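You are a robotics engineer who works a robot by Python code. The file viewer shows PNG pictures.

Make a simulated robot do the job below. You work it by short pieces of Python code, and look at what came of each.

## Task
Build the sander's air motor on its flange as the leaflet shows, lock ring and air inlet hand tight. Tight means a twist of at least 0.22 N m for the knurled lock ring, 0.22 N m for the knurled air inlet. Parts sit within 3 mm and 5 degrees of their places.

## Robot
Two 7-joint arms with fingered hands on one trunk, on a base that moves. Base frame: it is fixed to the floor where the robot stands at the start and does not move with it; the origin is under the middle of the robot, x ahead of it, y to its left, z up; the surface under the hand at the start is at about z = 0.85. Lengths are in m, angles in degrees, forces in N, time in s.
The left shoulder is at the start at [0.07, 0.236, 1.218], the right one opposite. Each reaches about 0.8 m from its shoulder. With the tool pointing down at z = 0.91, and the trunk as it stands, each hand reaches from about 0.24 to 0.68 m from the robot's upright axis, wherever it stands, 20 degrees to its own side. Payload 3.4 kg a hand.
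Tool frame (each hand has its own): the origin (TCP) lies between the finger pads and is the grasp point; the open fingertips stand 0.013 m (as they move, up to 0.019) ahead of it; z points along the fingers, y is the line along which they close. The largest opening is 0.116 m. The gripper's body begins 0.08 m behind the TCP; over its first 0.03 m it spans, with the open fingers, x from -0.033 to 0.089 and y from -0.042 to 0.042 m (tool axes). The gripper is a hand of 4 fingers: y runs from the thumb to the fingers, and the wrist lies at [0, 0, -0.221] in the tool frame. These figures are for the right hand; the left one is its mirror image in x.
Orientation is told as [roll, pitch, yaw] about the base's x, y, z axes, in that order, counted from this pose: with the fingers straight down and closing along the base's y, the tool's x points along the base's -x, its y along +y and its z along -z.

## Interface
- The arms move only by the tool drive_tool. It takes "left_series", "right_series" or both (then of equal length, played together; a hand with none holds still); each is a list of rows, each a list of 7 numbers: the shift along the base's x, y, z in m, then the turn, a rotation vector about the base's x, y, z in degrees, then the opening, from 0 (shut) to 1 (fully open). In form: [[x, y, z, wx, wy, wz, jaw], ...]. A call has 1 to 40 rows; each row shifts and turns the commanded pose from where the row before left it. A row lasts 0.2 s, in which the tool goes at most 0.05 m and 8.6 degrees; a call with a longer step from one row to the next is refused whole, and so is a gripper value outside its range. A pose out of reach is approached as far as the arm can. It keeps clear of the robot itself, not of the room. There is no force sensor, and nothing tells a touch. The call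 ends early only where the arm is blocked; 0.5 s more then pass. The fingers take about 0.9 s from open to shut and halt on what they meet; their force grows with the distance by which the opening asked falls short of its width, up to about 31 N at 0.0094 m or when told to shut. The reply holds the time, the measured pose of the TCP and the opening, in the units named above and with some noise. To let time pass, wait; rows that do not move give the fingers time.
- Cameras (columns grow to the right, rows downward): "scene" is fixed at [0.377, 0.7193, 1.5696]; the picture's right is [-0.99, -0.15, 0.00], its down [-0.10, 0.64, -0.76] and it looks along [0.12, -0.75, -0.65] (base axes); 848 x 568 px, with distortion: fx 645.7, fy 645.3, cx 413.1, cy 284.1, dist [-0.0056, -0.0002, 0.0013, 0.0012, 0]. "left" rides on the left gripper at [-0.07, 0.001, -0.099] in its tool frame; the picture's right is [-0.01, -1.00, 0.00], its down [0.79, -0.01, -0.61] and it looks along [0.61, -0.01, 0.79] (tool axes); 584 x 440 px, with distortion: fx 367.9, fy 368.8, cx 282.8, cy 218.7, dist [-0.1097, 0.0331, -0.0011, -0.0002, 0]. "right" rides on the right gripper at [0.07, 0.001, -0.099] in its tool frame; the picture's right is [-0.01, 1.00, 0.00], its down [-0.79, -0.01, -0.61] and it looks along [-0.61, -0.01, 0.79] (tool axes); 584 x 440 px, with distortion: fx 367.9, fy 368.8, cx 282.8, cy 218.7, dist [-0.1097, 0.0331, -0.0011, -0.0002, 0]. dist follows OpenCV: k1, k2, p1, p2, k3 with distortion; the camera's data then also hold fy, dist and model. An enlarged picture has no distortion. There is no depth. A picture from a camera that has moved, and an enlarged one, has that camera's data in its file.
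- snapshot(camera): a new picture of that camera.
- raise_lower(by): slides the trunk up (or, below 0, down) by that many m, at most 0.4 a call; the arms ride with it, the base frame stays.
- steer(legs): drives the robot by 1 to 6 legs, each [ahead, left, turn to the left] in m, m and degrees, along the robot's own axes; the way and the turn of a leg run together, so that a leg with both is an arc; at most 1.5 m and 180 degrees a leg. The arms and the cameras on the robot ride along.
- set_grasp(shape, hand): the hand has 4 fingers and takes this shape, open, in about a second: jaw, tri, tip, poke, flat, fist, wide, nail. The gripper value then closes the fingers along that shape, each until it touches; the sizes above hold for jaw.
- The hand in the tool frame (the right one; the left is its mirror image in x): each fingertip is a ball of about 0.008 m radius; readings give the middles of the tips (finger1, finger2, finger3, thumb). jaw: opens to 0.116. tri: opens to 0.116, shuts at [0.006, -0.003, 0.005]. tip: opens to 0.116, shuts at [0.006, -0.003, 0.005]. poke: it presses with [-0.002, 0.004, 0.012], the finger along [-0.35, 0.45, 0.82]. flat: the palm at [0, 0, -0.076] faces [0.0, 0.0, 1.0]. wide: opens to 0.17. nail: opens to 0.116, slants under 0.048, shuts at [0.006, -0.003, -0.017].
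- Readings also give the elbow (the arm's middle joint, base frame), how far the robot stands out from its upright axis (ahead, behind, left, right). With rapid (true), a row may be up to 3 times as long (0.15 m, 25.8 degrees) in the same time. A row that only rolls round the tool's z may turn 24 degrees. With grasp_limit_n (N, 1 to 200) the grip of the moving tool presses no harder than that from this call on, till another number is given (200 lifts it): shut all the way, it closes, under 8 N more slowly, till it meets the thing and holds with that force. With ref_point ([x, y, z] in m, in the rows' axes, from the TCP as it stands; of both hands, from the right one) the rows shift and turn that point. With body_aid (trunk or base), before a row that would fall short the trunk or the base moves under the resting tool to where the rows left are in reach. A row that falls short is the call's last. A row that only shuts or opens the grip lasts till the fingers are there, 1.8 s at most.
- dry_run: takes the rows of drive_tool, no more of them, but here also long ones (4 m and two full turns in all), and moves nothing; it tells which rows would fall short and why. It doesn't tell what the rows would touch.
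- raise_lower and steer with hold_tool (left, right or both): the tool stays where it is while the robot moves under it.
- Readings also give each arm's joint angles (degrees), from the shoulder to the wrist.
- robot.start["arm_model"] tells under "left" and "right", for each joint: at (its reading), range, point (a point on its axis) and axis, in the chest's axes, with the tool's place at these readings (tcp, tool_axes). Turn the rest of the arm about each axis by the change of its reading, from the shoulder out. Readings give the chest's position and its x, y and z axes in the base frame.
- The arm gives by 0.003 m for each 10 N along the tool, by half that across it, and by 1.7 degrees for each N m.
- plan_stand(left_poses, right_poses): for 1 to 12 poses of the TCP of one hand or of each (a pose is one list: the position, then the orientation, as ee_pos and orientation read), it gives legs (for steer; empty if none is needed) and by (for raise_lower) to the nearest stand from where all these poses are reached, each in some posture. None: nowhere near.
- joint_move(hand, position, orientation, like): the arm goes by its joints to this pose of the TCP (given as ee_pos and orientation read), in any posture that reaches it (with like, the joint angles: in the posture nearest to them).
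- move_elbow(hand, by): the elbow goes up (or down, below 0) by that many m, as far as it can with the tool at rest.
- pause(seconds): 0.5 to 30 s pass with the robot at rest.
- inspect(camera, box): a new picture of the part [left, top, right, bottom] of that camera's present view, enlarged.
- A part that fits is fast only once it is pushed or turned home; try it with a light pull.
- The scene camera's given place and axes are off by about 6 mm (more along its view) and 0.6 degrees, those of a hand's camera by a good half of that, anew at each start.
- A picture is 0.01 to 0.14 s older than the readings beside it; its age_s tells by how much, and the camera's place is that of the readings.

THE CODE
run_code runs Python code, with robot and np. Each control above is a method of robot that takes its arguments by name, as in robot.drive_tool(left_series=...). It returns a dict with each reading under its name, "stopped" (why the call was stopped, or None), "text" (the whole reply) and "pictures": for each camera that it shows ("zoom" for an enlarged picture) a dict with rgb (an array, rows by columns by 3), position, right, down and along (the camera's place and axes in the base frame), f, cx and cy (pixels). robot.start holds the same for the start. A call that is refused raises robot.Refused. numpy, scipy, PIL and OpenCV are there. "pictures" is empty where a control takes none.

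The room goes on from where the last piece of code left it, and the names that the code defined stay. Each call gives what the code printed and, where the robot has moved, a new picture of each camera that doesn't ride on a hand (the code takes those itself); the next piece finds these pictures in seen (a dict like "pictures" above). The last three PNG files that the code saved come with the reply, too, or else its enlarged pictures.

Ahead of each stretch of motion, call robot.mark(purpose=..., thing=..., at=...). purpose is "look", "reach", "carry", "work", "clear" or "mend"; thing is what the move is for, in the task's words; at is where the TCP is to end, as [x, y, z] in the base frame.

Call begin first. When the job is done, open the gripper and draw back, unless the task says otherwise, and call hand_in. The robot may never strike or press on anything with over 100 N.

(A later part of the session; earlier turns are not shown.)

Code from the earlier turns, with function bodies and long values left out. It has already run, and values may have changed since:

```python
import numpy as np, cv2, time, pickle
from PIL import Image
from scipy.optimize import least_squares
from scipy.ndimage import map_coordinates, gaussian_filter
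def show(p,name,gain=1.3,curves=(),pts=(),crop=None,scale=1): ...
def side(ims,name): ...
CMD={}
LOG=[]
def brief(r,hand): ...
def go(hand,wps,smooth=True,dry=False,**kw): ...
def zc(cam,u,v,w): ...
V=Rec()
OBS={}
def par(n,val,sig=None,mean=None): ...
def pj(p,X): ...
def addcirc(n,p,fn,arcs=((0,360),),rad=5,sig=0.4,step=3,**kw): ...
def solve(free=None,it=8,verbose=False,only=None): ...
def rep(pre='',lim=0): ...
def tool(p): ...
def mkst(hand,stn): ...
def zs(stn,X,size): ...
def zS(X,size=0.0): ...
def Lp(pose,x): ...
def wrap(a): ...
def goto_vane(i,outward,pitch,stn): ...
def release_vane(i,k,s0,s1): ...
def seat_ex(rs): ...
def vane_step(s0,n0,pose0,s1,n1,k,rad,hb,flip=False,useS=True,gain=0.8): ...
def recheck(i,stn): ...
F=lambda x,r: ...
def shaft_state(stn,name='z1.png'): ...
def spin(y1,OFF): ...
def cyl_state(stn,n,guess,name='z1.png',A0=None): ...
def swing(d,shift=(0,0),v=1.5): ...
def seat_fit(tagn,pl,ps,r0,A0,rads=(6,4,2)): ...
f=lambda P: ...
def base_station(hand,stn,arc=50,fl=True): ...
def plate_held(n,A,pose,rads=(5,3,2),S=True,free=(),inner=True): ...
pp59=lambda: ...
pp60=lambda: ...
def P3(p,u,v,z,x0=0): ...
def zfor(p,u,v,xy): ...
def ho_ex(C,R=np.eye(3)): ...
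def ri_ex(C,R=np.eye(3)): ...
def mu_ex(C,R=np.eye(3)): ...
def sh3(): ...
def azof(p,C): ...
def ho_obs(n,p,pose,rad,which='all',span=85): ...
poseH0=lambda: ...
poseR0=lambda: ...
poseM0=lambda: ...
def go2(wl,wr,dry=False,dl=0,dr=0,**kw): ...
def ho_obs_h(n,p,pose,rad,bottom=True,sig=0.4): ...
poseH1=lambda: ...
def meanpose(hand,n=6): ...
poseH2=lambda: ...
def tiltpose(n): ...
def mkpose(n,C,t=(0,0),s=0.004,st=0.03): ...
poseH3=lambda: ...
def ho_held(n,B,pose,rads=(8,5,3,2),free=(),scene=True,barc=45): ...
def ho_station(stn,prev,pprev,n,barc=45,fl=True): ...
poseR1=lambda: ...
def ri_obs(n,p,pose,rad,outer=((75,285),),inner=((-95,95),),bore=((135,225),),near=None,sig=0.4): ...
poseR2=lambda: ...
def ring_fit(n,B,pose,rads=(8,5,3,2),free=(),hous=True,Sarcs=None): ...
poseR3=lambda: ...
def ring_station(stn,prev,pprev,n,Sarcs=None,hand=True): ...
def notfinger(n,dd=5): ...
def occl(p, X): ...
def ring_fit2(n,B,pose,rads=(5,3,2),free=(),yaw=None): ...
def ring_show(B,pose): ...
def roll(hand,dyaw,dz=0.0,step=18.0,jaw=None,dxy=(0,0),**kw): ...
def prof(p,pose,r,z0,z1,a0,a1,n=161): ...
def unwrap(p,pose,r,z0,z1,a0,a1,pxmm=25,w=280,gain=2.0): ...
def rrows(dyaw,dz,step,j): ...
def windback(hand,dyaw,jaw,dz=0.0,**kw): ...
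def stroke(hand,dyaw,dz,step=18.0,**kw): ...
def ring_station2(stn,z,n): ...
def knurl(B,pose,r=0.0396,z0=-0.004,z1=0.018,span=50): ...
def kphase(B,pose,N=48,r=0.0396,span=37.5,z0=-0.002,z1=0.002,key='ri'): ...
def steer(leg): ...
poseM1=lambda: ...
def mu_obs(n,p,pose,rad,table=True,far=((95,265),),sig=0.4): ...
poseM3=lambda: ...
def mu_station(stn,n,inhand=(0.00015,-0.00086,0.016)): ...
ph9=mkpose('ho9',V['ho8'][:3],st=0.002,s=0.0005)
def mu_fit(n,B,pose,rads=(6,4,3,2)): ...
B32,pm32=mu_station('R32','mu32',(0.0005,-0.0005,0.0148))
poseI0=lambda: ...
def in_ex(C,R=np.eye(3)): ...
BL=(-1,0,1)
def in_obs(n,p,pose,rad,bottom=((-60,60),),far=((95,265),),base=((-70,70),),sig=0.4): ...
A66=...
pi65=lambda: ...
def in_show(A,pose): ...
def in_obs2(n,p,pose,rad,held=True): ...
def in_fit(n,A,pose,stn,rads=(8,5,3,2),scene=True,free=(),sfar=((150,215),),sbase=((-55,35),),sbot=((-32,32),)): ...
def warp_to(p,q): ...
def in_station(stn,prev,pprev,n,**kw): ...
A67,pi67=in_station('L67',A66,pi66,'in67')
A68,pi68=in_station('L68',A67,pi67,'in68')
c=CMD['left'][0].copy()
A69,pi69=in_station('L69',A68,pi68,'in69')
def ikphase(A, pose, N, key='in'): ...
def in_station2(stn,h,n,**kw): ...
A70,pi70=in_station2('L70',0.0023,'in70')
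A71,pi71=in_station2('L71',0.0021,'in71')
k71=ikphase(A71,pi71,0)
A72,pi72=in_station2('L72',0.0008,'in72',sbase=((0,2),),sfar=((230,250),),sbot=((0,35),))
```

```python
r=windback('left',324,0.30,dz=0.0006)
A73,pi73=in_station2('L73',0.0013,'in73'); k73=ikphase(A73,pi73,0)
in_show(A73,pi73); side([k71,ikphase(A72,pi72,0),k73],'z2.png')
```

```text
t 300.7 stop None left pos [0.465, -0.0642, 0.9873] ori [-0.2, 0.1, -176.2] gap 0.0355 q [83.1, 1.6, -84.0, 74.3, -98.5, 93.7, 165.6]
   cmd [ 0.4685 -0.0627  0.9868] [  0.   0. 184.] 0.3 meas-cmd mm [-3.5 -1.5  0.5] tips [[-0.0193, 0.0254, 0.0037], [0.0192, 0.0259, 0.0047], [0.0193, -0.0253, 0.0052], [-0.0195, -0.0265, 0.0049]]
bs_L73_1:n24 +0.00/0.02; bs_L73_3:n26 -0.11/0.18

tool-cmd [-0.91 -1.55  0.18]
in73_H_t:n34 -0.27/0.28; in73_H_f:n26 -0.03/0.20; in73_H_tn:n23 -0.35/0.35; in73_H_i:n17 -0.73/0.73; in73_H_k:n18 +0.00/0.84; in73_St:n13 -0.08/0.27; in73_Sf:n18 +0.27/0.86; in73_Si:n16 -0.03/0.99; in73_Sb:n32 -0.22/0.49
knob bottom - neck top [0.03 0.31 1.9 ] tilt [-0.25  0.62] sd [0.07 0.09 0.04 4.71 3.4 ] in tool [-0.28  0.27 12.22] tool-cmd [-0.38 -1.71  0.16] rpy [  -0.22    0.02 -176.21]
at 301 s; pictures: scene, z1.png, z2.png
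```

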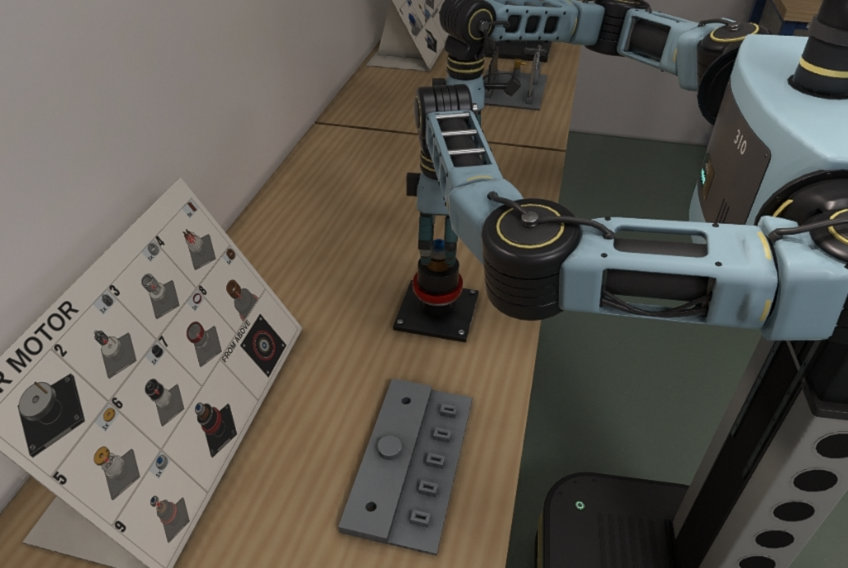

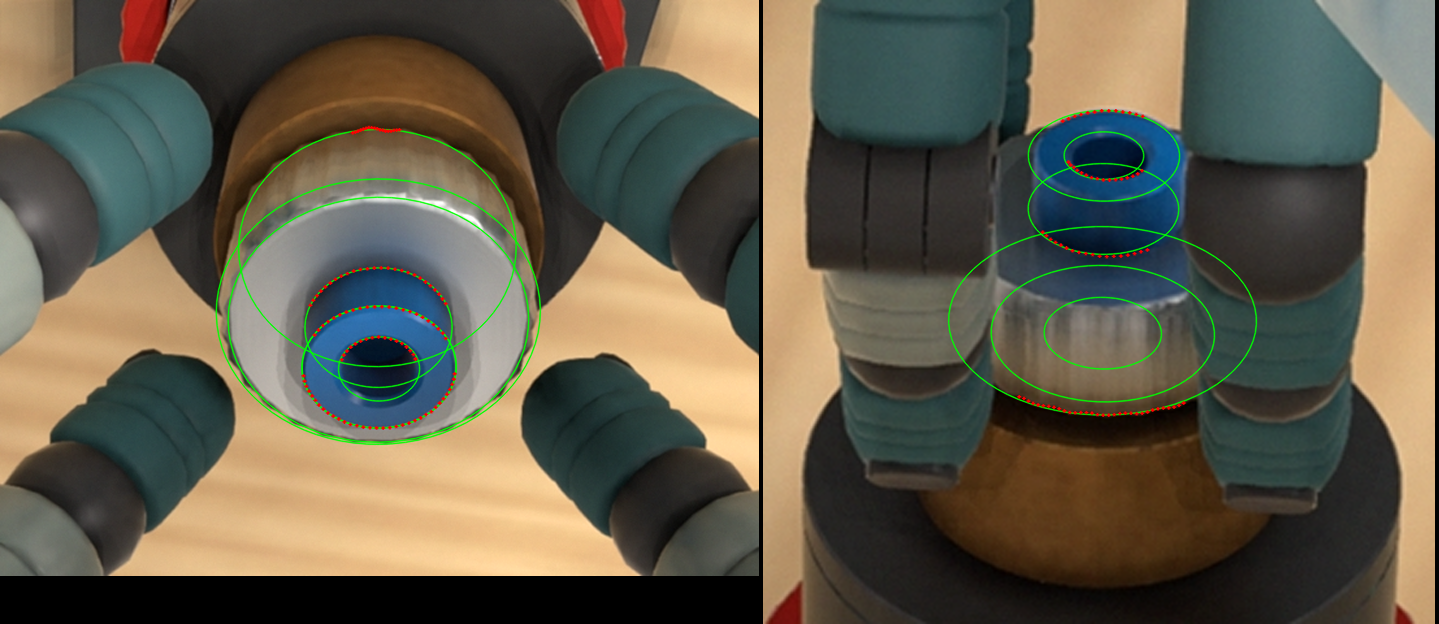

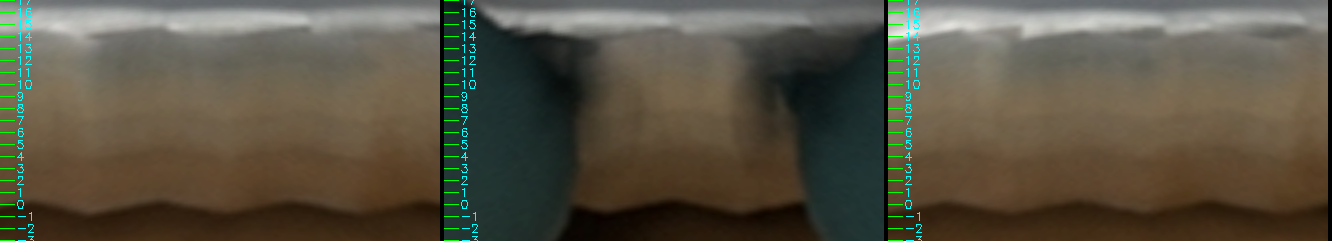

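```python
def scene_z(A,n):
    p=A['S']; ax=Lp(ph9,[0,0,0.062]); par(n,[0.0,0.002],[0.001,0.003]); pose=lambda:(ax+[V[n][0],0,V[n][1]+0.0008],np.eye(3)); az=azof(p,ax); Aa=lambda a:tuple((az+x,az+y) for x,y in a)
    F=lambda hi,di:(lambda:(Lp(pose,[0,0,V['inH'][hi]]),V['inD'][di],np.eye(3))); out=[]
    for k_ in(0,1):
      for rad in(6,3,2):
        addcirc(n+'_St',p,F(1,1),arcs=Aa(((150,215),)),rad=rad,pol=-1,ch=BL,step=2,thr=2)
        addcirc(n+'_Sf',p,F(0,1),arcs=Aa(((-55,35),)),rad=rad,pol=1,ch=(1,0.7,0),step=3,thr=1.5,sig=0.5)
        addcirc(n+'_Sb',p,lambda:(Lp(pose,[0,0,V['inK'][1]]),V['inK'][0],np.eye(3)),arcs=Aa(((-32,32),)),rad=rad,pol=-1,ch=(0,0.5,1),step=1,thr=1.5,sig=0.8)
        solve(free=[n],only=[n+'_'])
    print(n,np.round(V[n]*1e3,2),end='  '); rep(n+'_')
    for k_ in('_St','_Sf','_Sb'): OBS.pop(n+k_,None)
for A_,n_ in((A68,'sz68'),(A69,'sz69'),(A71,'sz71'),(A73,'sz73')): scene_z(A_,n_)
ims=[]
for A_ in(A69,A71,A73):
    p=A_['S']; az=azof(p,V['fl']); ims.append(unwrap(p,ph9,0.017,0.040,0.098,az-35,az+35,pxmm=14,w=400,gain=2.0))
side(ims,'z1.png')
for L in LOG[-9:]: print(L['time'],L['left_orientation'],L['left_joint angles'][-1],L['left_ee_pos'])
```

```text
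sz68 [-0.45  3.62]  sz68_St:n32 +0.22/0.22; sz68_Sf:n30 +0.36/0.36; sz68_Sb:n64 -0.30/0.30
sz69 [-0.3   3.53]  sz69_St:n32 +0.22/0.22; sz69_Sf:n30 +0.31/0.31; sz69_Sb:n64 -0.24/0.24
sz71 [-0.29  2.37]  sz71_St:n32 +0.20/0.21; sz71_Sf:n30 +0.43/0.43; sz71_Sb:n64 -0.51/0.51
sz73 [-0.23  1.56]  sz73_St:n32 +0.08/0.22; sz73_Sf:n30 +0.38/0.38; sz73_Sb:n64 -0.42/0.42
273.0 [-0.2, 0.1, 177.7] 144.8 [0.4842, 0.1412, 0.8769]
276.2 [-0.2, 0.0, -178.2] 163.5 [0.4678, -0.0641, 1.008]
277.9 [-0.2, 0.1, -178.2] 163.7 [0.4662, -0.0646, 0.9958]
279.7 [-0.2, 0.0, -178.2] 163.7 [0.4666, -0.064, 0.9895]
280.8 [-0.1, 0.1, -178.2] 163.7 [0.4666, -0.0639, 0.9892]
285.8 [0.0, 0.0, -140.0] -158.0 [0.4654, -0.0648, 0.9876]
290.7 [0.0, 0.2, -178.0] 163.8 [0.4669, -0.0637, 0.9883]
296.1 [0.2, 0.0, -140.1] -157.9 [0.4684, -0.0644, 0.986]
300.7 [-0.2, 0.1, -176.2] 165.6 [0.465, -0.0642, 0.9873]
at 301 s; pictures: z1.png
```

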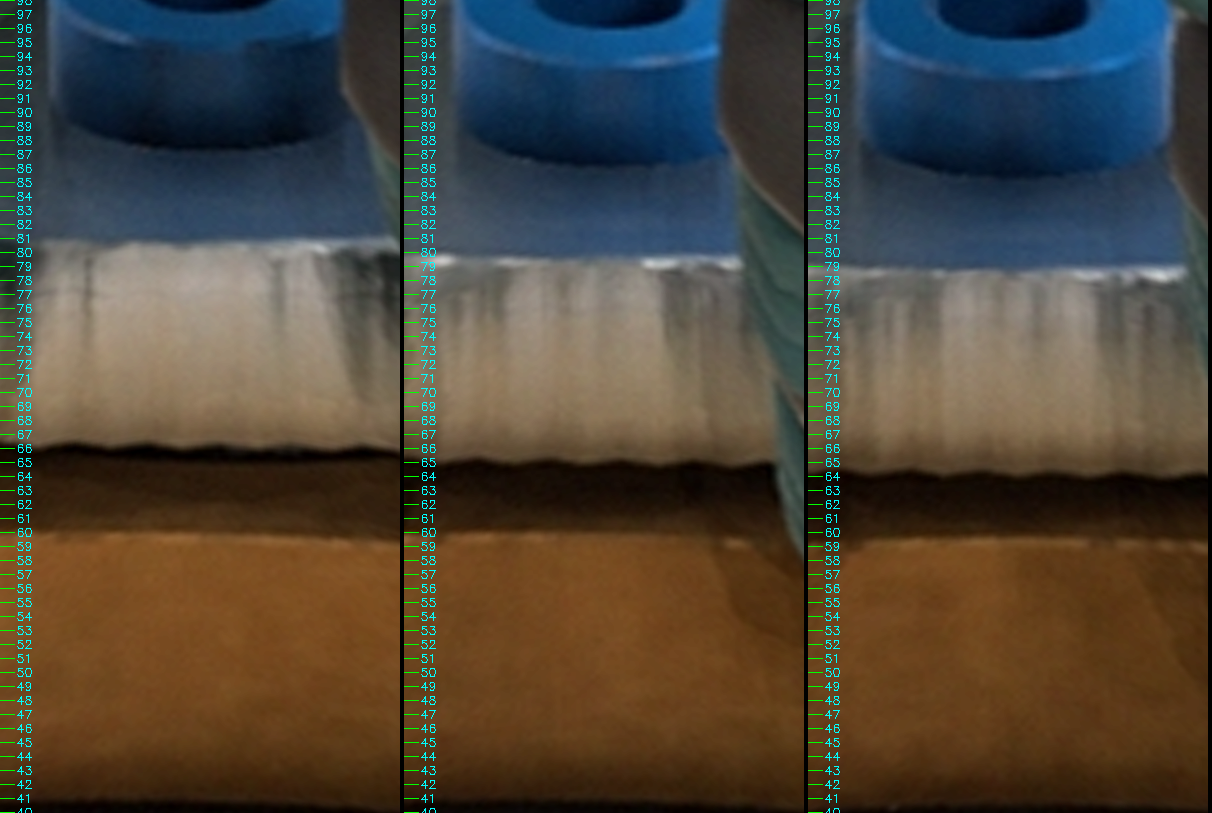

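```python
rows=[[0,0,0.0007,0,0,0,0.22],[0,0,0,0,0,0,0.0]]+rrows(-326,-0.0008,17,0.0)
r=robot.drive_tool(left_series=rows); CMD['left'][0]=CMD['left'][0]+[0,0,-0.0001]; CMD['left'][1]=CMD['left'][1]+[0,0,-326]; CMD['left'][2]=0.0; brief(r,'left')
A74,pi74=in_station2('L74',0.0008,'in74',sbase=((0,2),),sfar=((230,250),),sbot=((0,35),)); in_show(A74,pi74)
k74=ikphase(A74,pi74,0)
p=A74['S']; az=azof(p,V['fl']); p2=A72['S']
side([k73,k74,unwrap(p2,ph9,0.017,0.055,0.075,az-5,az+50,pxmm=14,w=400,gain=2.0),unwrap(p,ph9,0.017,0.055,0.075,az-5,az+50,pxmm=14,w=400,gain=2.0)],'z2.png')
```

```text
t 307.5 stop None left pos [0.4655, -0.0646, 0.9875] ori [-0.1, 0.3, -142.0] gap 0.0112 q [88.3, 1.9, -90.4, 74.5, -92.0, 89.1, -159.6]
   cmd [ 0.4685 -0.0627  0.9867] [   0.    0. -142.] 0.0 meas-cmd mm [-3.  -1.9  0.8] tips [[-0.0188, 0.0108, 0.0027], [0.0193, 0.012, 0.0037], [0.0187, -0.011, 0.0039], [-0.0203, -0.0087, 0.0027]]
bs_L74_0:n13 +0.25/0.25; bs_L74_1:n14 -0.18/0.18; bs_L74_2:n22 +0.26/0.28; bs_L74_3:n23 -0.13/0.13

tool-cmd [ 0.24 -1.74  0.27]
in74_H_t:n34 +0.21/0.23; in74_H_f:n26 +0.01/0.27; in74_H_tn:n21 -0.06/0.09; in74_H_i:n17 -0.67/0.67; in74_H_k:n14 +0.35/0.91; in74_St:n4 -1.51/1.51; in74_Sb:n17 -0.59/0.59
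knob bottom - neck top [-0.    0.17  1.39] tilt [-0.11  0.91] sd [0.1  0.1  0.08 4.86 4.41] in tool [-0.77 -0.42 12.67] tool-cmd [ 0.14 -2.01  0.21] rpy [  -0.06    0.38 -141.97]
at 308 s; pictures: scene, z1.png, z2.png
```

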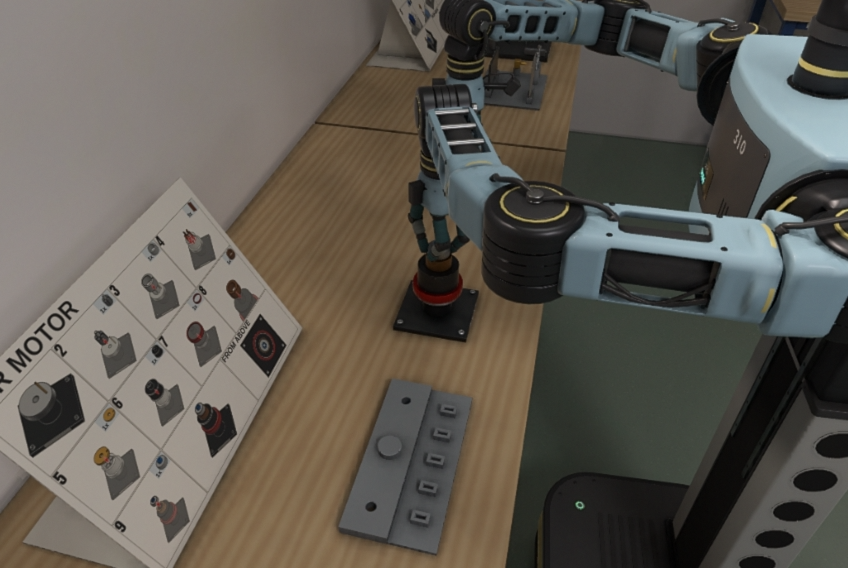

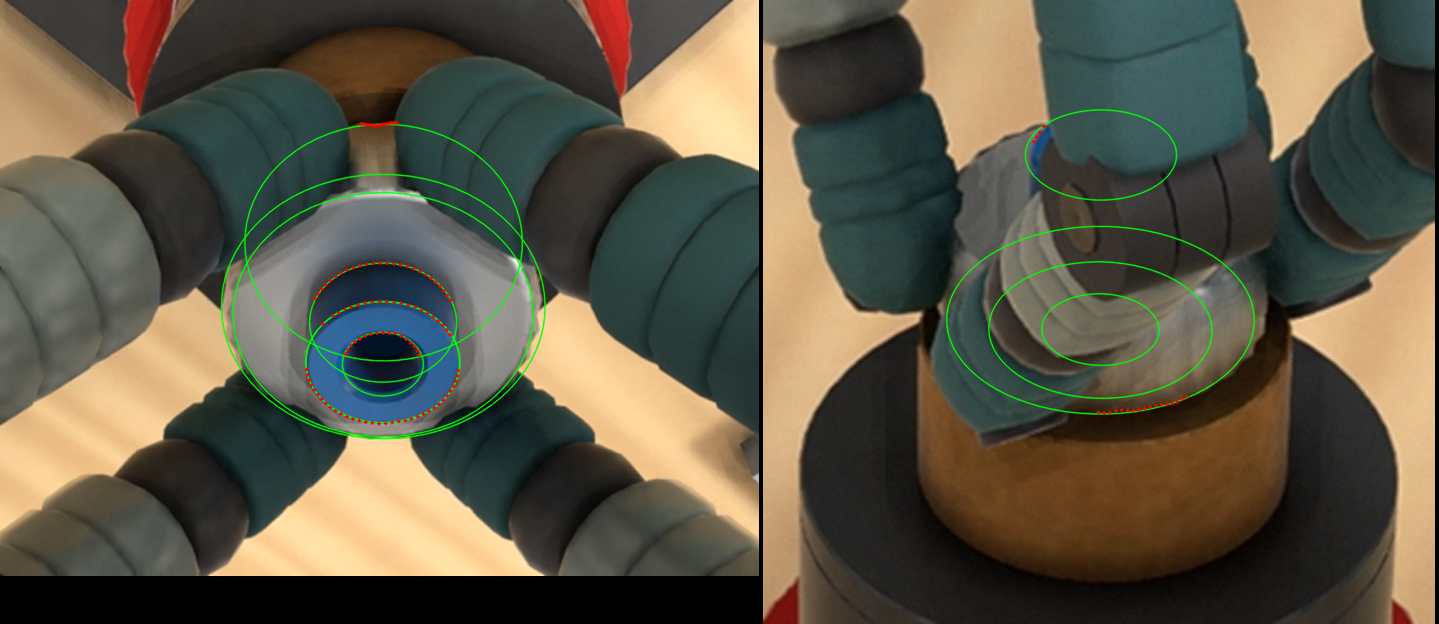

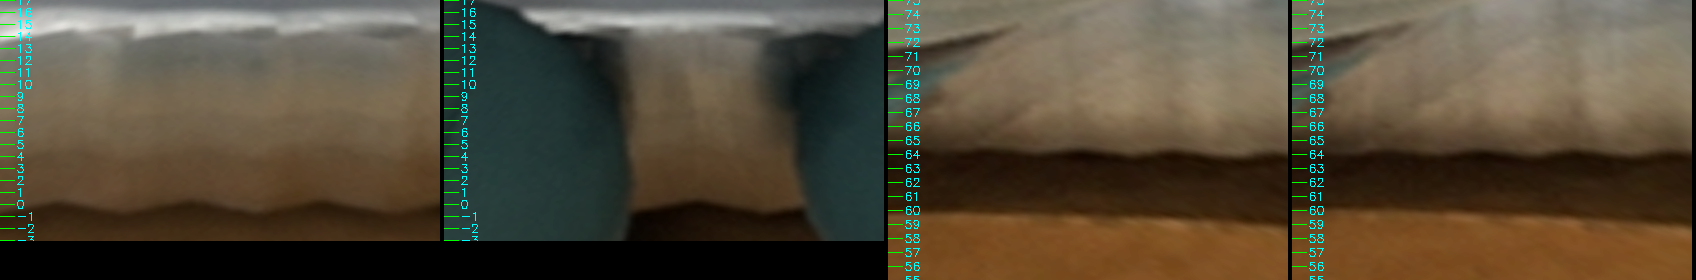

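```python
def tex(p,r_,z0,z1,a0,a1,pxmm=14,w=1200,gain=6):
    n=int((z1-z0)*1e3*pxmm)+1; zs_=np.linspace(z1,z0,n); a=np.radians(np.linspace(a0,a1,w)); C,R=ph9()
    Q=np.stack([np.tile(r_*np.cos(a),(n,1)),np.tile(r_*np.sin(a),(n,1)),np.tile(zs_[:,None],(1,w))],-1).reshape(-1,3)@R.T+C
    q=pj(p,Q).reshape(n,w,2).astype(np.float32); im=cv2.remap(p['rgb'].astype(np.float32),q[...,0],q[...,1],cv2.INTER_CUBIC)[...,0]
    hp=gaussian_filter(im,2)/ (gaussian_filter(im,18)+1)-1; return np.repeat(np.clip(128+hp*255*gain,0,255).astype(np.uint8)[...,None],3,-1)
az=azof(A69['S'],V['fl'])
Image.fromarray(np.vstack([tex(A_['S'],0.020,0.044,0.060,az-70,az+70,pxmm=10,w=600,gain=8) for A_ in(A66,A69,A70,A72,A74)])).save('z1.png')
Image.fromarray(np.vstack([unwrap(A_['S'],ph9,0.0324,0.034,0.046,az-70,az+70,pxmm=10,w=1200,gain=3.5) for A_ in(A66,A69,A70,A71,A72,A73,A74)])).save('z2.png')
side([show(A71['fl'],None,gain=2,crop=(130,0,460,330),scale=2.5),show(A73['fl'],None,gain=2,crop=(130,0,460,330),scale=2.5)],'z3.png')
```

```text
at 308 s; pictures: z1.png, z2.png, z3.png
```

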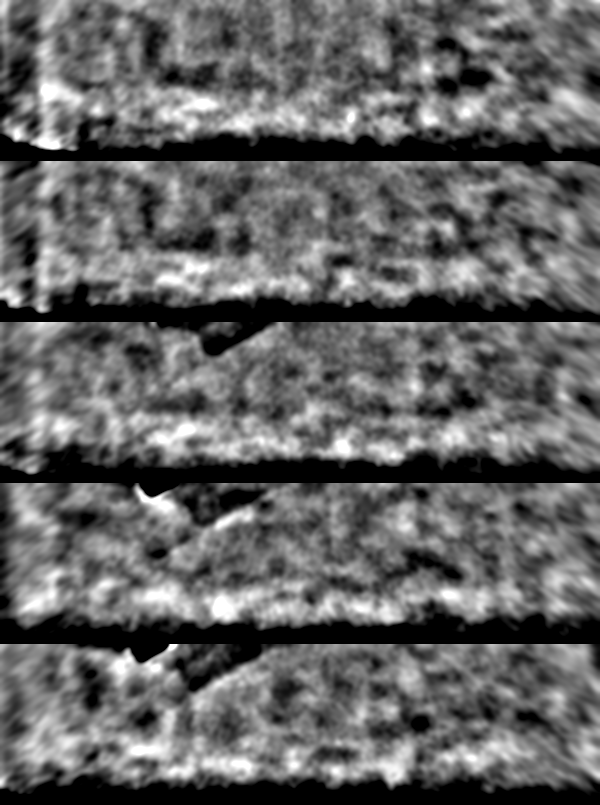

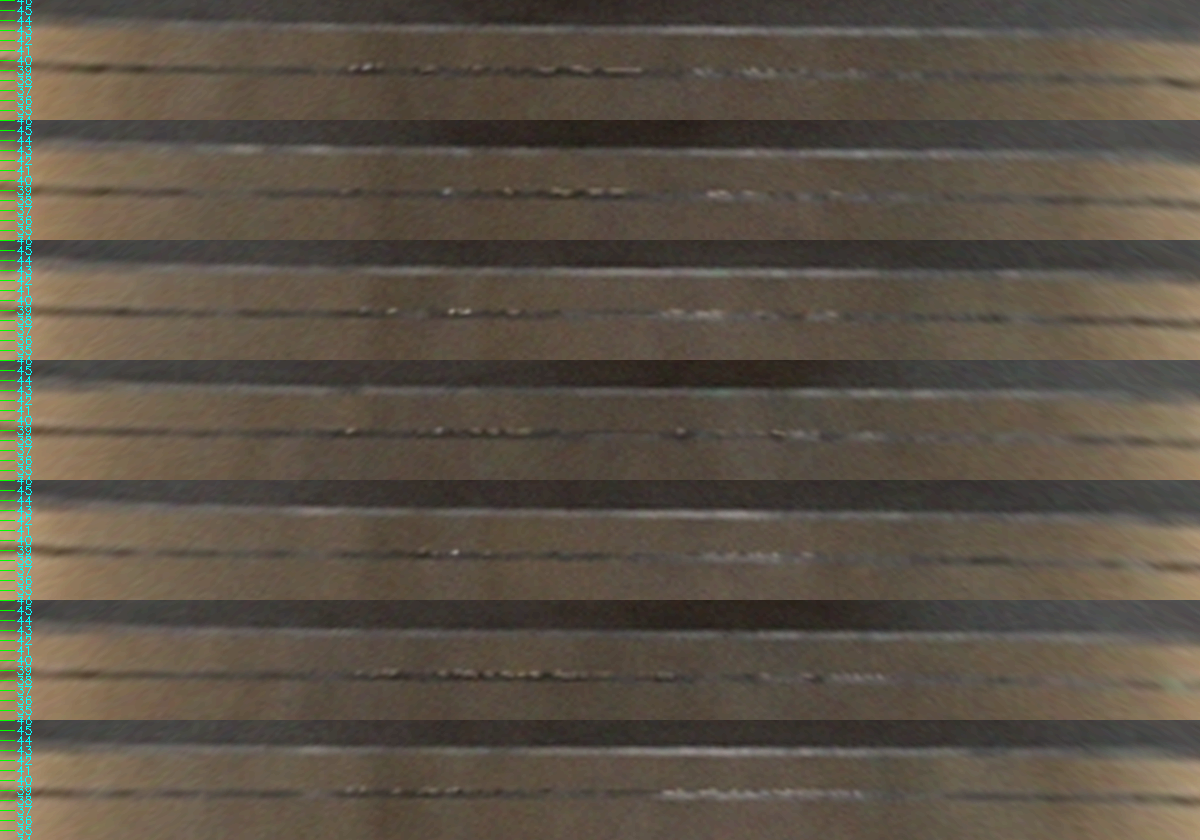

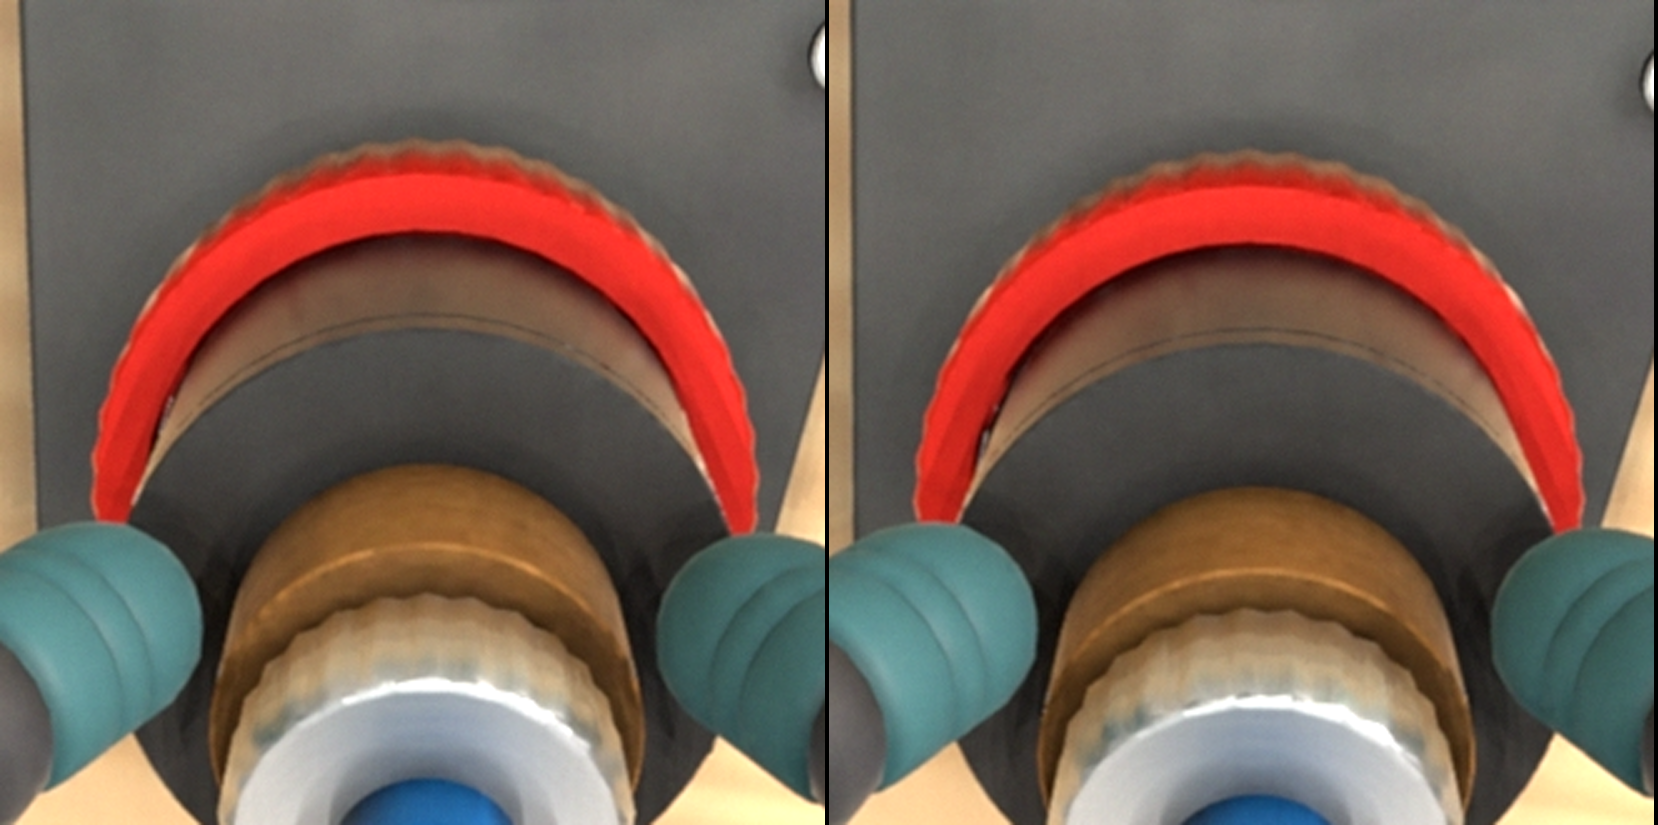

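```python
def avg(fn,n=8):
    ps=[fn() for i in range(n)]; p=ps[0]; p['rgb']=np.mean([q['rgb'].astype(np.float32) for q in ps],0); print('frame noise',np.std(ps[1]['rgb'].astype(float)-ps[2]['rgb']),end='; '); return p
Cn=V['fl']+[0,0,0.04]
def pics(stn):
    X,Rt=tool(mkst('left',stn))
    return dict(S=avg(lambda:zS(Cn)),H=avg(lambda:zs(stn,V['fl']+[-0.02,-0.015,0.04],0.09)))
T0=pics('L74')
r=roll('left',-7,step=4)
A75,pi75=in_station2('L75',0.0014,'in75',sbase=((0,2),),sfar=((230,250),),sbot=((0,35),))
T1=pics('L75')
side([k74,ikphase(A75,pi75,0)],'z1.png')
Image.fromarray(np.vstack([tex(T_['S'],0.020,0.044,0.060,az-70,az+70,pxmm=12,w=840,gain=10) for T_ in(T0,T1)]+[tex(T_['S'],0.0324,0.012,0.037,az-70,az+70,pxmm=7,w=840,gain=16) for T_ in(T0,T1)])).save('z2.png')
side([show(T0['H'],None,gain=2.5,scale=1.4),show(T1['H'],None,gain=2.5,scale=1.4)],'z3.png')
```

```text
frame noise 1.0827964536879398; frame noise 1.450928709576079; t 308.5 stop None left pos [0.4654, -0.0645, 0.9876] ori [0.3, 0.1, -149.0] gap 0.0111 q [88.3, 2.3, -90.4, 75.1, -92.0, 88.8, -166.4]
   cmd [ 0.4685 -0.0627  0.9867] [   0.    0. -149.] 0.0 meas-cmd mm [-3.1 -1.8  0.9] tips [[-0.0188, 0.0109, 0.0035], [0.0193, 0.012, 0.0037], [0.0187, -0.011, 0.0039], [-0.0203, -0.0087, 0.0027]]
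bs_L75_0:n11 -0.18/0.18; bs_L75_1:n15 +0.18/0.21; bs_L75_2:n20 -0.25/0.37; bs_L75_3:n25 +0.06/0.21

tool-cmd [-0.24 -1.25  0.38]
in75_H_t:n34 -0.24/0.26; in75_H_f:n26 -0.01/0.14; in75_H_tn:n21 -0.03/0.13; in75_H_i:n17 -0.57/0.57; in75_H_k:n14 +0.34/0.96; in75_Sb:n17 -0.30/0.34
knob bottom - neck top [-0.25  0.26  1.71] tilt [-0.34  0.55] sd [0.1  0.1  0.09 5.19 4.11] in tool [-0.81 -0.15 12.54] tool-cmd [-0.23 -1.69  0.39] rpy [   0.23    0.28 -148.98]
frame noise 1.0821280854844046; frame noise 1.6851764845016768;
at 309 s; pictures: scene, z1.png, z2.png, z3.png
```

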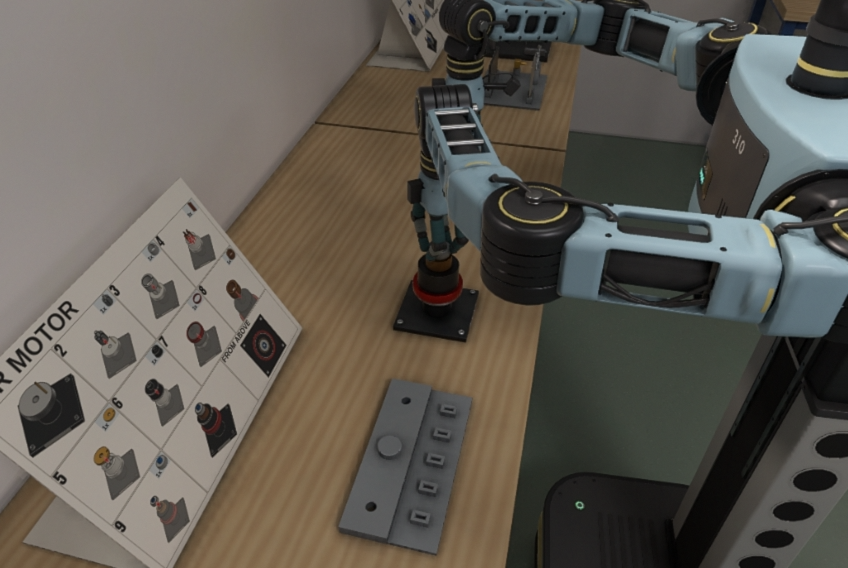

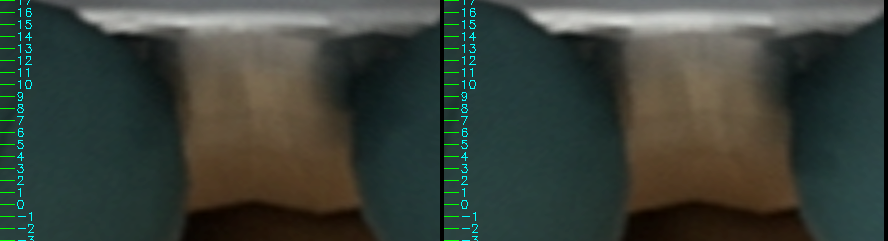

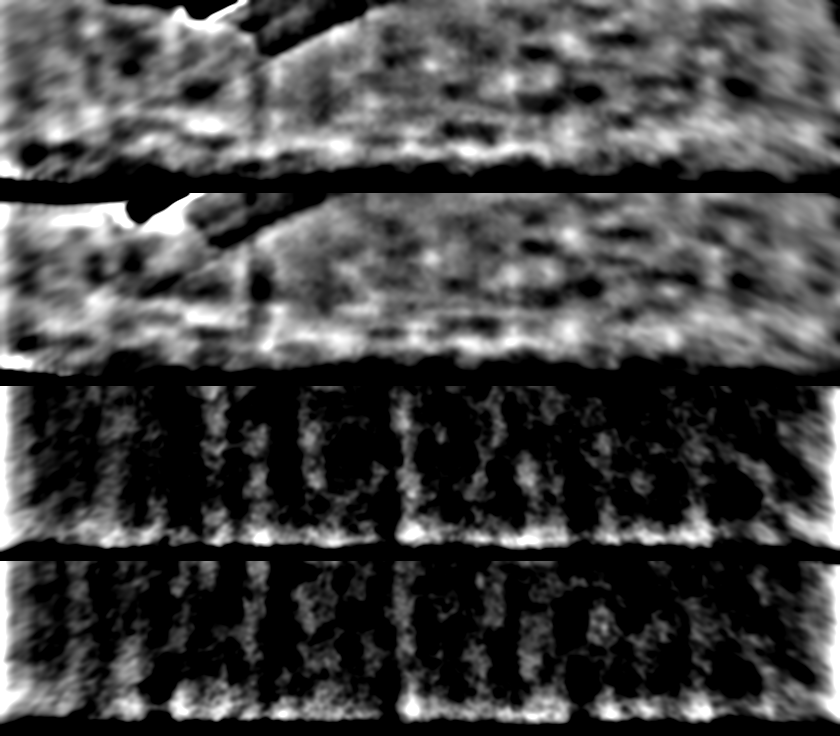

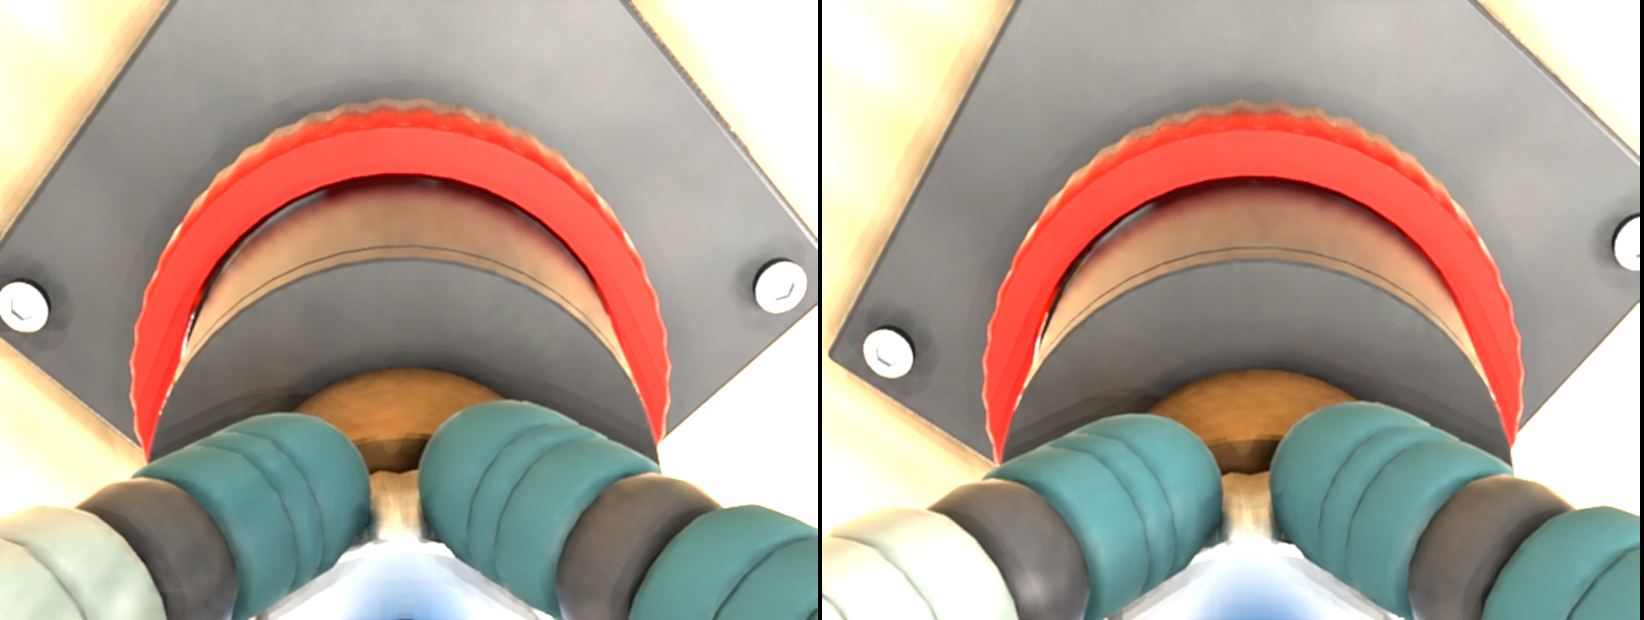

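```python
def mu_xy(A,n,hand=None):
    p=A['S']; par(n,V['mu32'][:2],[0.002,0.002]); z0=V['ho9'][2]+0.043; az=azof(p,V['fl'])
    for rad in(5,3,2):
        addcirc(n+'_b',p,lambda:(np.r_[V[n],z0],0.020),arcs=((az-80,az+80),),rad=rad,pol=1,ch=(-1,0,0.6),step=2,thr=0.7); solve(free=[n],only=[n+'_'])
    OBS.pop(n+'_b'); d=(V[n]-V['ho9'][:2])*1e3; return np.r_[V[n],z0],d
MUC={}
for nm,A_ in(('66',A66),('69',A69),('70',A70),('71',A71),('72',A72),('73',A73),('74',A74),('75',A75)):
    MUC[nm],d=mu_xy(A_,'mx'+nm); print(nm,np.round(d,2),'dir',round(np.degrees(np.arctan2(d[1],d[0]))))
def wall(p,C,a0,a1,z0=0.003,z1=0.0165,r0=0.02,r1=0.02,n=40):
    a=np.radians(np.arange(a0,a1,0.5)); t=np.linspace(0,1,n)[:,None]; rr=r0+(r1-r0)*t
    Q=np.stack([rr*np.cos(a),rr*np.sin(a),z0+(z1-z0)*t+0*a],-1).reshape(-1,3)+C; q=pj(p,Q).reshape(n,len(a),2).astype(np.float32)
    im=cv2.remap(p['rgb'].astype(np.float32),q[...,0],q[...,1],cv2.INTER_CUBIC); L=np.log(im[...,0]+im[...,1]+1); ok=(im[...,0]>1.35*im[...,1])&(im[...,0]>2.0*im[...,2])
    ok=cv2.erode(ok.astype(np.uint8),np.ones((5,7)))>0; w=ok*1.0
    hp=gaussian_filter(L*w,(1.0,2))/(gaussian_filter(w,(1.0,2))+1e-6)-gaussian_filter(L*w,(4,9))/(gaussian_filter(w,(4,9))+1e-6)
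    hp=hp-(hp*w).sum(1,keepdims=True)/(w.sum(1,keepdims=True)+1e-6); hp=np.clip(hp,-0.03,0.03)
    M=np.zeros((n,720));W_=np.zeros((n,720)); idx=(np.round(np.degrees(a)*2).astype(int))%720; M[:,idx]=hp*w; W_[:,idx]=w; return M,W_
def merge(L):
    M=sum(m for m,w in L); W_=sum(w for m,w in L); return M/np.maximum(W_,1),np.minimum(W_,1)
def xc(a,b):
    out=[]
    for s in range(720):
        m=np.roll(a[0],s,1); w=np.roll(a[1],s,1)*b[1]; n=w.sum()
        out.append((m*b[0]*w).sum()/np.sqrt((m*m*w).sum()*(b[0]**2*w).sum()+1e-12)*np.sqrt(n/1000) if n>600 else 0)
    out=np.array(out); top=[]
    o=out.copy()
    for i in range(4):
        k=int(np.argmax(o)); top.append((wrap(k/2),round(o[k],2))); o[np.arange(k-10,k+11)%720]=-9
    return top
S0=merge([wall(A_['S'],MUC['69'],40,155) for A_ in(A66,A67,A68,A69)]+[wall(A71['in'],MUC['71'],130,235),wall(A71['fl'],MUC['71'],130,235),wall(B32['mu'],MUC['69'],140,235)])
S1=merge([wall(A70['S'],MUC['70'],40,155),wall(A71['S'],MUC['71'],40,155)])
S2=merge([wall(A72['S'],MUC['72'],40,155),wall(A73['S'],MUC['73'],40,155),wall(A73['in'],MUC['73'],130,235),wall(A73['fl'],MUC['73'],130,235)])
S3=merge([wall(T0['S'],MUC['74'],40,155),wall(T1['S'],MUC['74'],40,155),wall(T0['H'],MUC['74'],190,250)])
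print('0->1',xc(S0,S1)); print('0->2',xc(S0,S2)); print('2->3',xc(S2,S3)); print('0->3',xc(S0,S3))
print('72->73',xc(wall(A72['S'],MUC['72'],40,155),wall(A73['S'],MUC['73'],40,155)))
Image.fromarray(cv2.resize(np.clip(128+np.vstack([np.vstack([s_[0],np.ones((2,720))]) for s_ in(S0,S1,S2,S3)])*5000,0,255).astype(np.uint8)[:,60:520],None,fx=3,fy=4,interpolation=cv2.INTER_LINEAR)).save('z1.png')
```

```text
66 [-0.82 -0.79] dir -136
69 [-0.76 -0.38] dir -154
70 [-0.67 -0.39] dir -150
71 [-0.69 -0.39] dir -151
72 [-0.13 -0.1 ] dir -145
73 [0.01 0.05] dir 77
74 [-0.58 -0.43] dir -144
75 [-0.7  -0.39] dir -151
0->1 [(-1.5, np.float64(2.08)), (-162.0, np.float64(0.49)), (-138.5, np.float64(0.28)), (91.5, np.float64(0.27))]
0->2 [(-2.5, np.float64(0.77)), (6.0, np.float64(0.57)), (-8.0, np.float64(0.43)), (-101.5, np.float64(0.33))]
2->3 [(14.5, np.float64(0.5)), (0.5, np.float64(0.49)), (113.5, np.float64(0.41)), (-69.5, np.float64(0.37))]
0->3 [(-12.5, np.float64(1.57)), (167.5, np.float64(0.46)), (30.5, np.float64(0.42)), (125.0, np.float64(0.4))]
72->73 [(-0.5, np.float64(1.04)), (-78.0, np.float64(0.35)), (53.5, np.float64(0.31)), (66.5, np.float64(0.28))]
at 309 s; pictures: z1.png
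```

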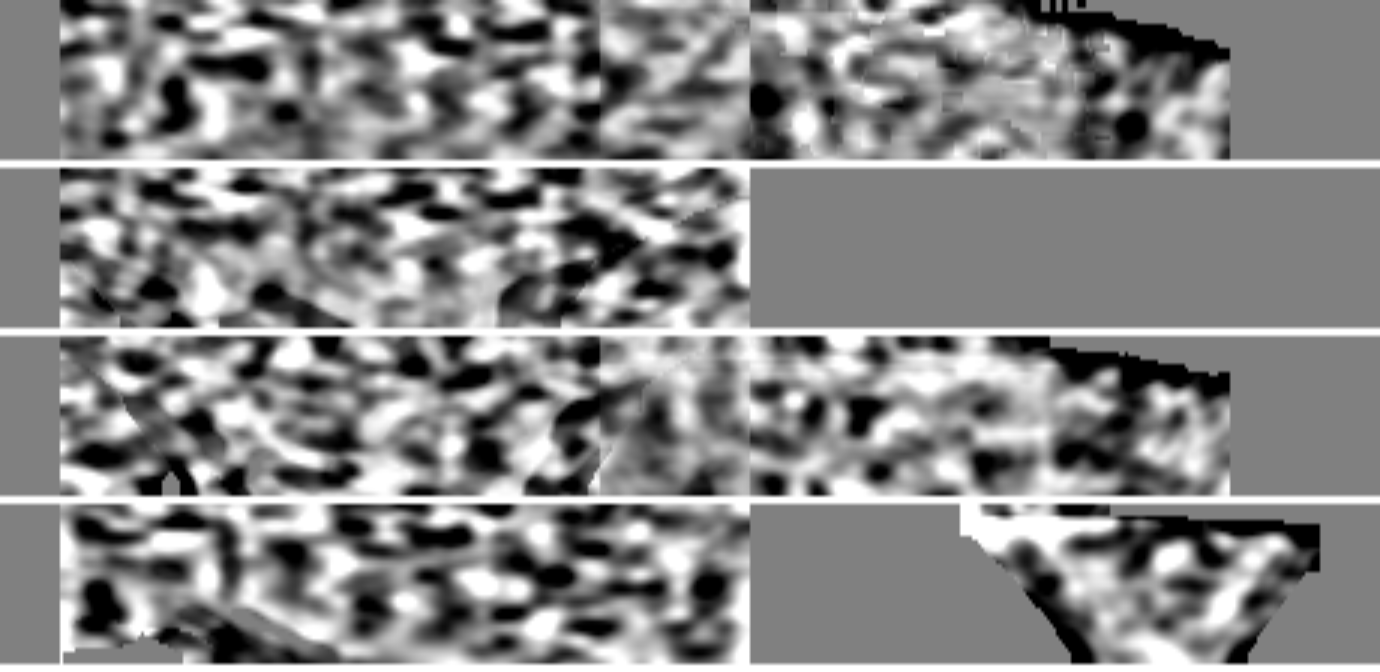

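```python
LF=avg(lambda:zc('scene',212,425,142),10)
im=np.clip(LF['rgb']*1.75,0,255).astype(np.uint8); print(im.shape)
crop=im[90:500,270:600]
Image.fromarray(cv2.resize(crop,None,fx=3.5,fy=3.5,interpolation=cv2.INTER_CUBIC)).save('z1.png')
```

```text
frame noise 1.0839490626843888; (572, 848, 3)
at 309 s; pictures: z1.png
```

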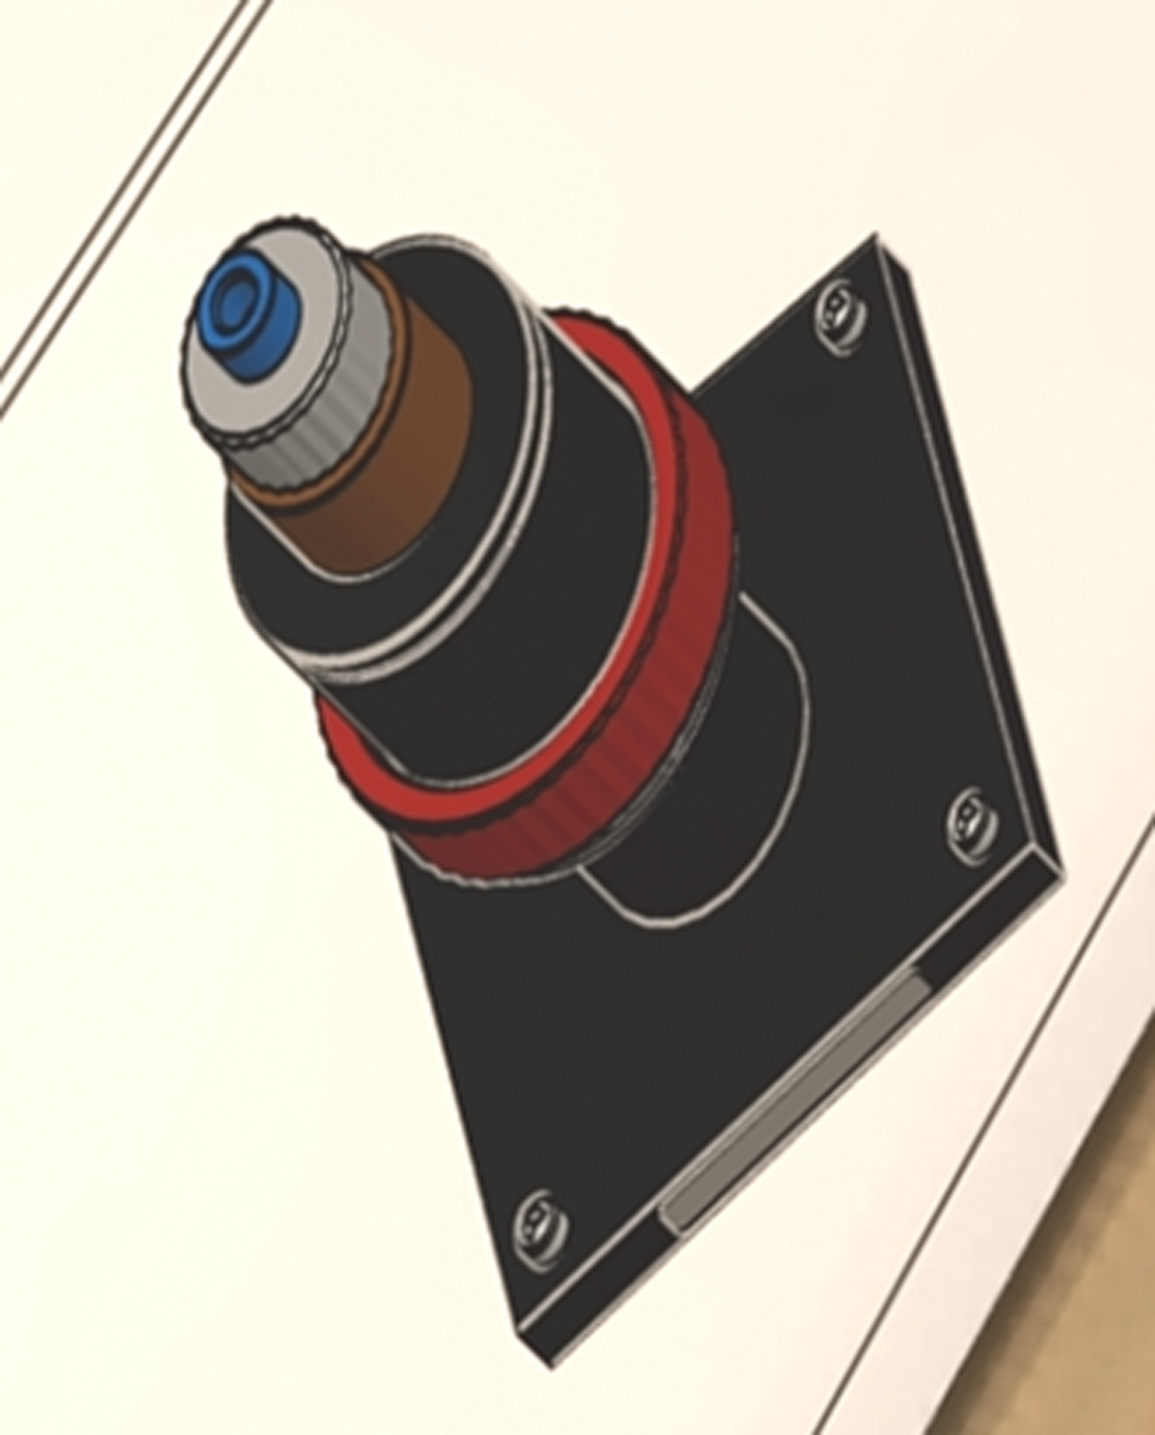

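```python
big=cv2.resize(np.clip(LF['rgb']*1.75,0,255)[90:500,270:600].astype(np.float32),None,fx=3.5,fy=3.5,interpolation=cv2.INTER_CUBIC)
P3d=np.array([[60,-60,-50],[-60,-60,-50],[-60,60,-50],[60,-60,-60],[-60,-60,-60],[-60,60,-60],[0,0,84.]]); P2d=np.array([[877,236],[1033,843],[519,1333],[908,270],[1063,878],[552,1368],[234,303.]])
Aff=np.linalg.lstsq(np.c_[P3d,np.ones(7)],P2d,rcond=None)[0].T
def PJ(x,X):
    X=np.atleast_2d(X); h=np.c_[X,np.ones(len(X))]; return (h@x[:8].reshape(2,4).T)/(1+X@x[8:11]*1e-3)[:,None]
x=least_squares(lambda x:np.r_[(PJ(x,P3d)-P2d).ravel(),(PJ(x,[0,0,43.])[0]-[384,452])*0.3,x[8:]*0.5],np.r_[Aff.ravel(),0,0,0]).x; print(x,np.round(PJ(x,P3d)-P2d,1))
def C3(r_,z,a0=0,a1=360,n=120): a=np.radians(np.linspace(a0,a1,n)); return np.c_[r_*np.cos(a),r_*np.sin(a),0*a+z]
def drawL(x,cs,name,pts=()):
    im=np.ascontiguousarray(np.clip(big,0,255).astype(np.uint8))
    for r_,z in cs: cv2.polylines(im,[np.round(PJ(x,C3(r_,z))*16).astype(np.int32)],False,(0,255,0),1,cv2.LINE_AA,4)
    for q in pts:
        for u in q: cv2.circle(im,tuple(int(v) for v in np.round(u*16)),24,(255,255,0),-1,cv2.LINE_AA,4)
    Image.fromarray(cv2.resize(im[180:960,150:850],None,fx=1.7,fy=1.7,interpolation=cv2.INTER_CUBIC)).save(name)
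drawL(x,[(32.4,43),(32.4,39),(20,61.5),(20,43),(39.7,8),(39.7,-8),(33.3,8),(35.4,-14.3),(17,77),(17,62),(8,84),(8,77),(22,-50)],'z1.png')
```

```text
[ -1.3568  -4.5208  -3.5932 530.2725  -5.2252   3.9145  -3.6932 605.4618  -0.0231  -0.219   -0.3002] [[-0.7 -0.6]
 [-0.9  0.8]
 [-0.6  1.2]
 [ 0.7  0.6]
 [ 0.9 -0.8]
 [ 0.6 -1.1]
 [ 0.4 -0.1]]
at 309 s; pictures: z1.png
```

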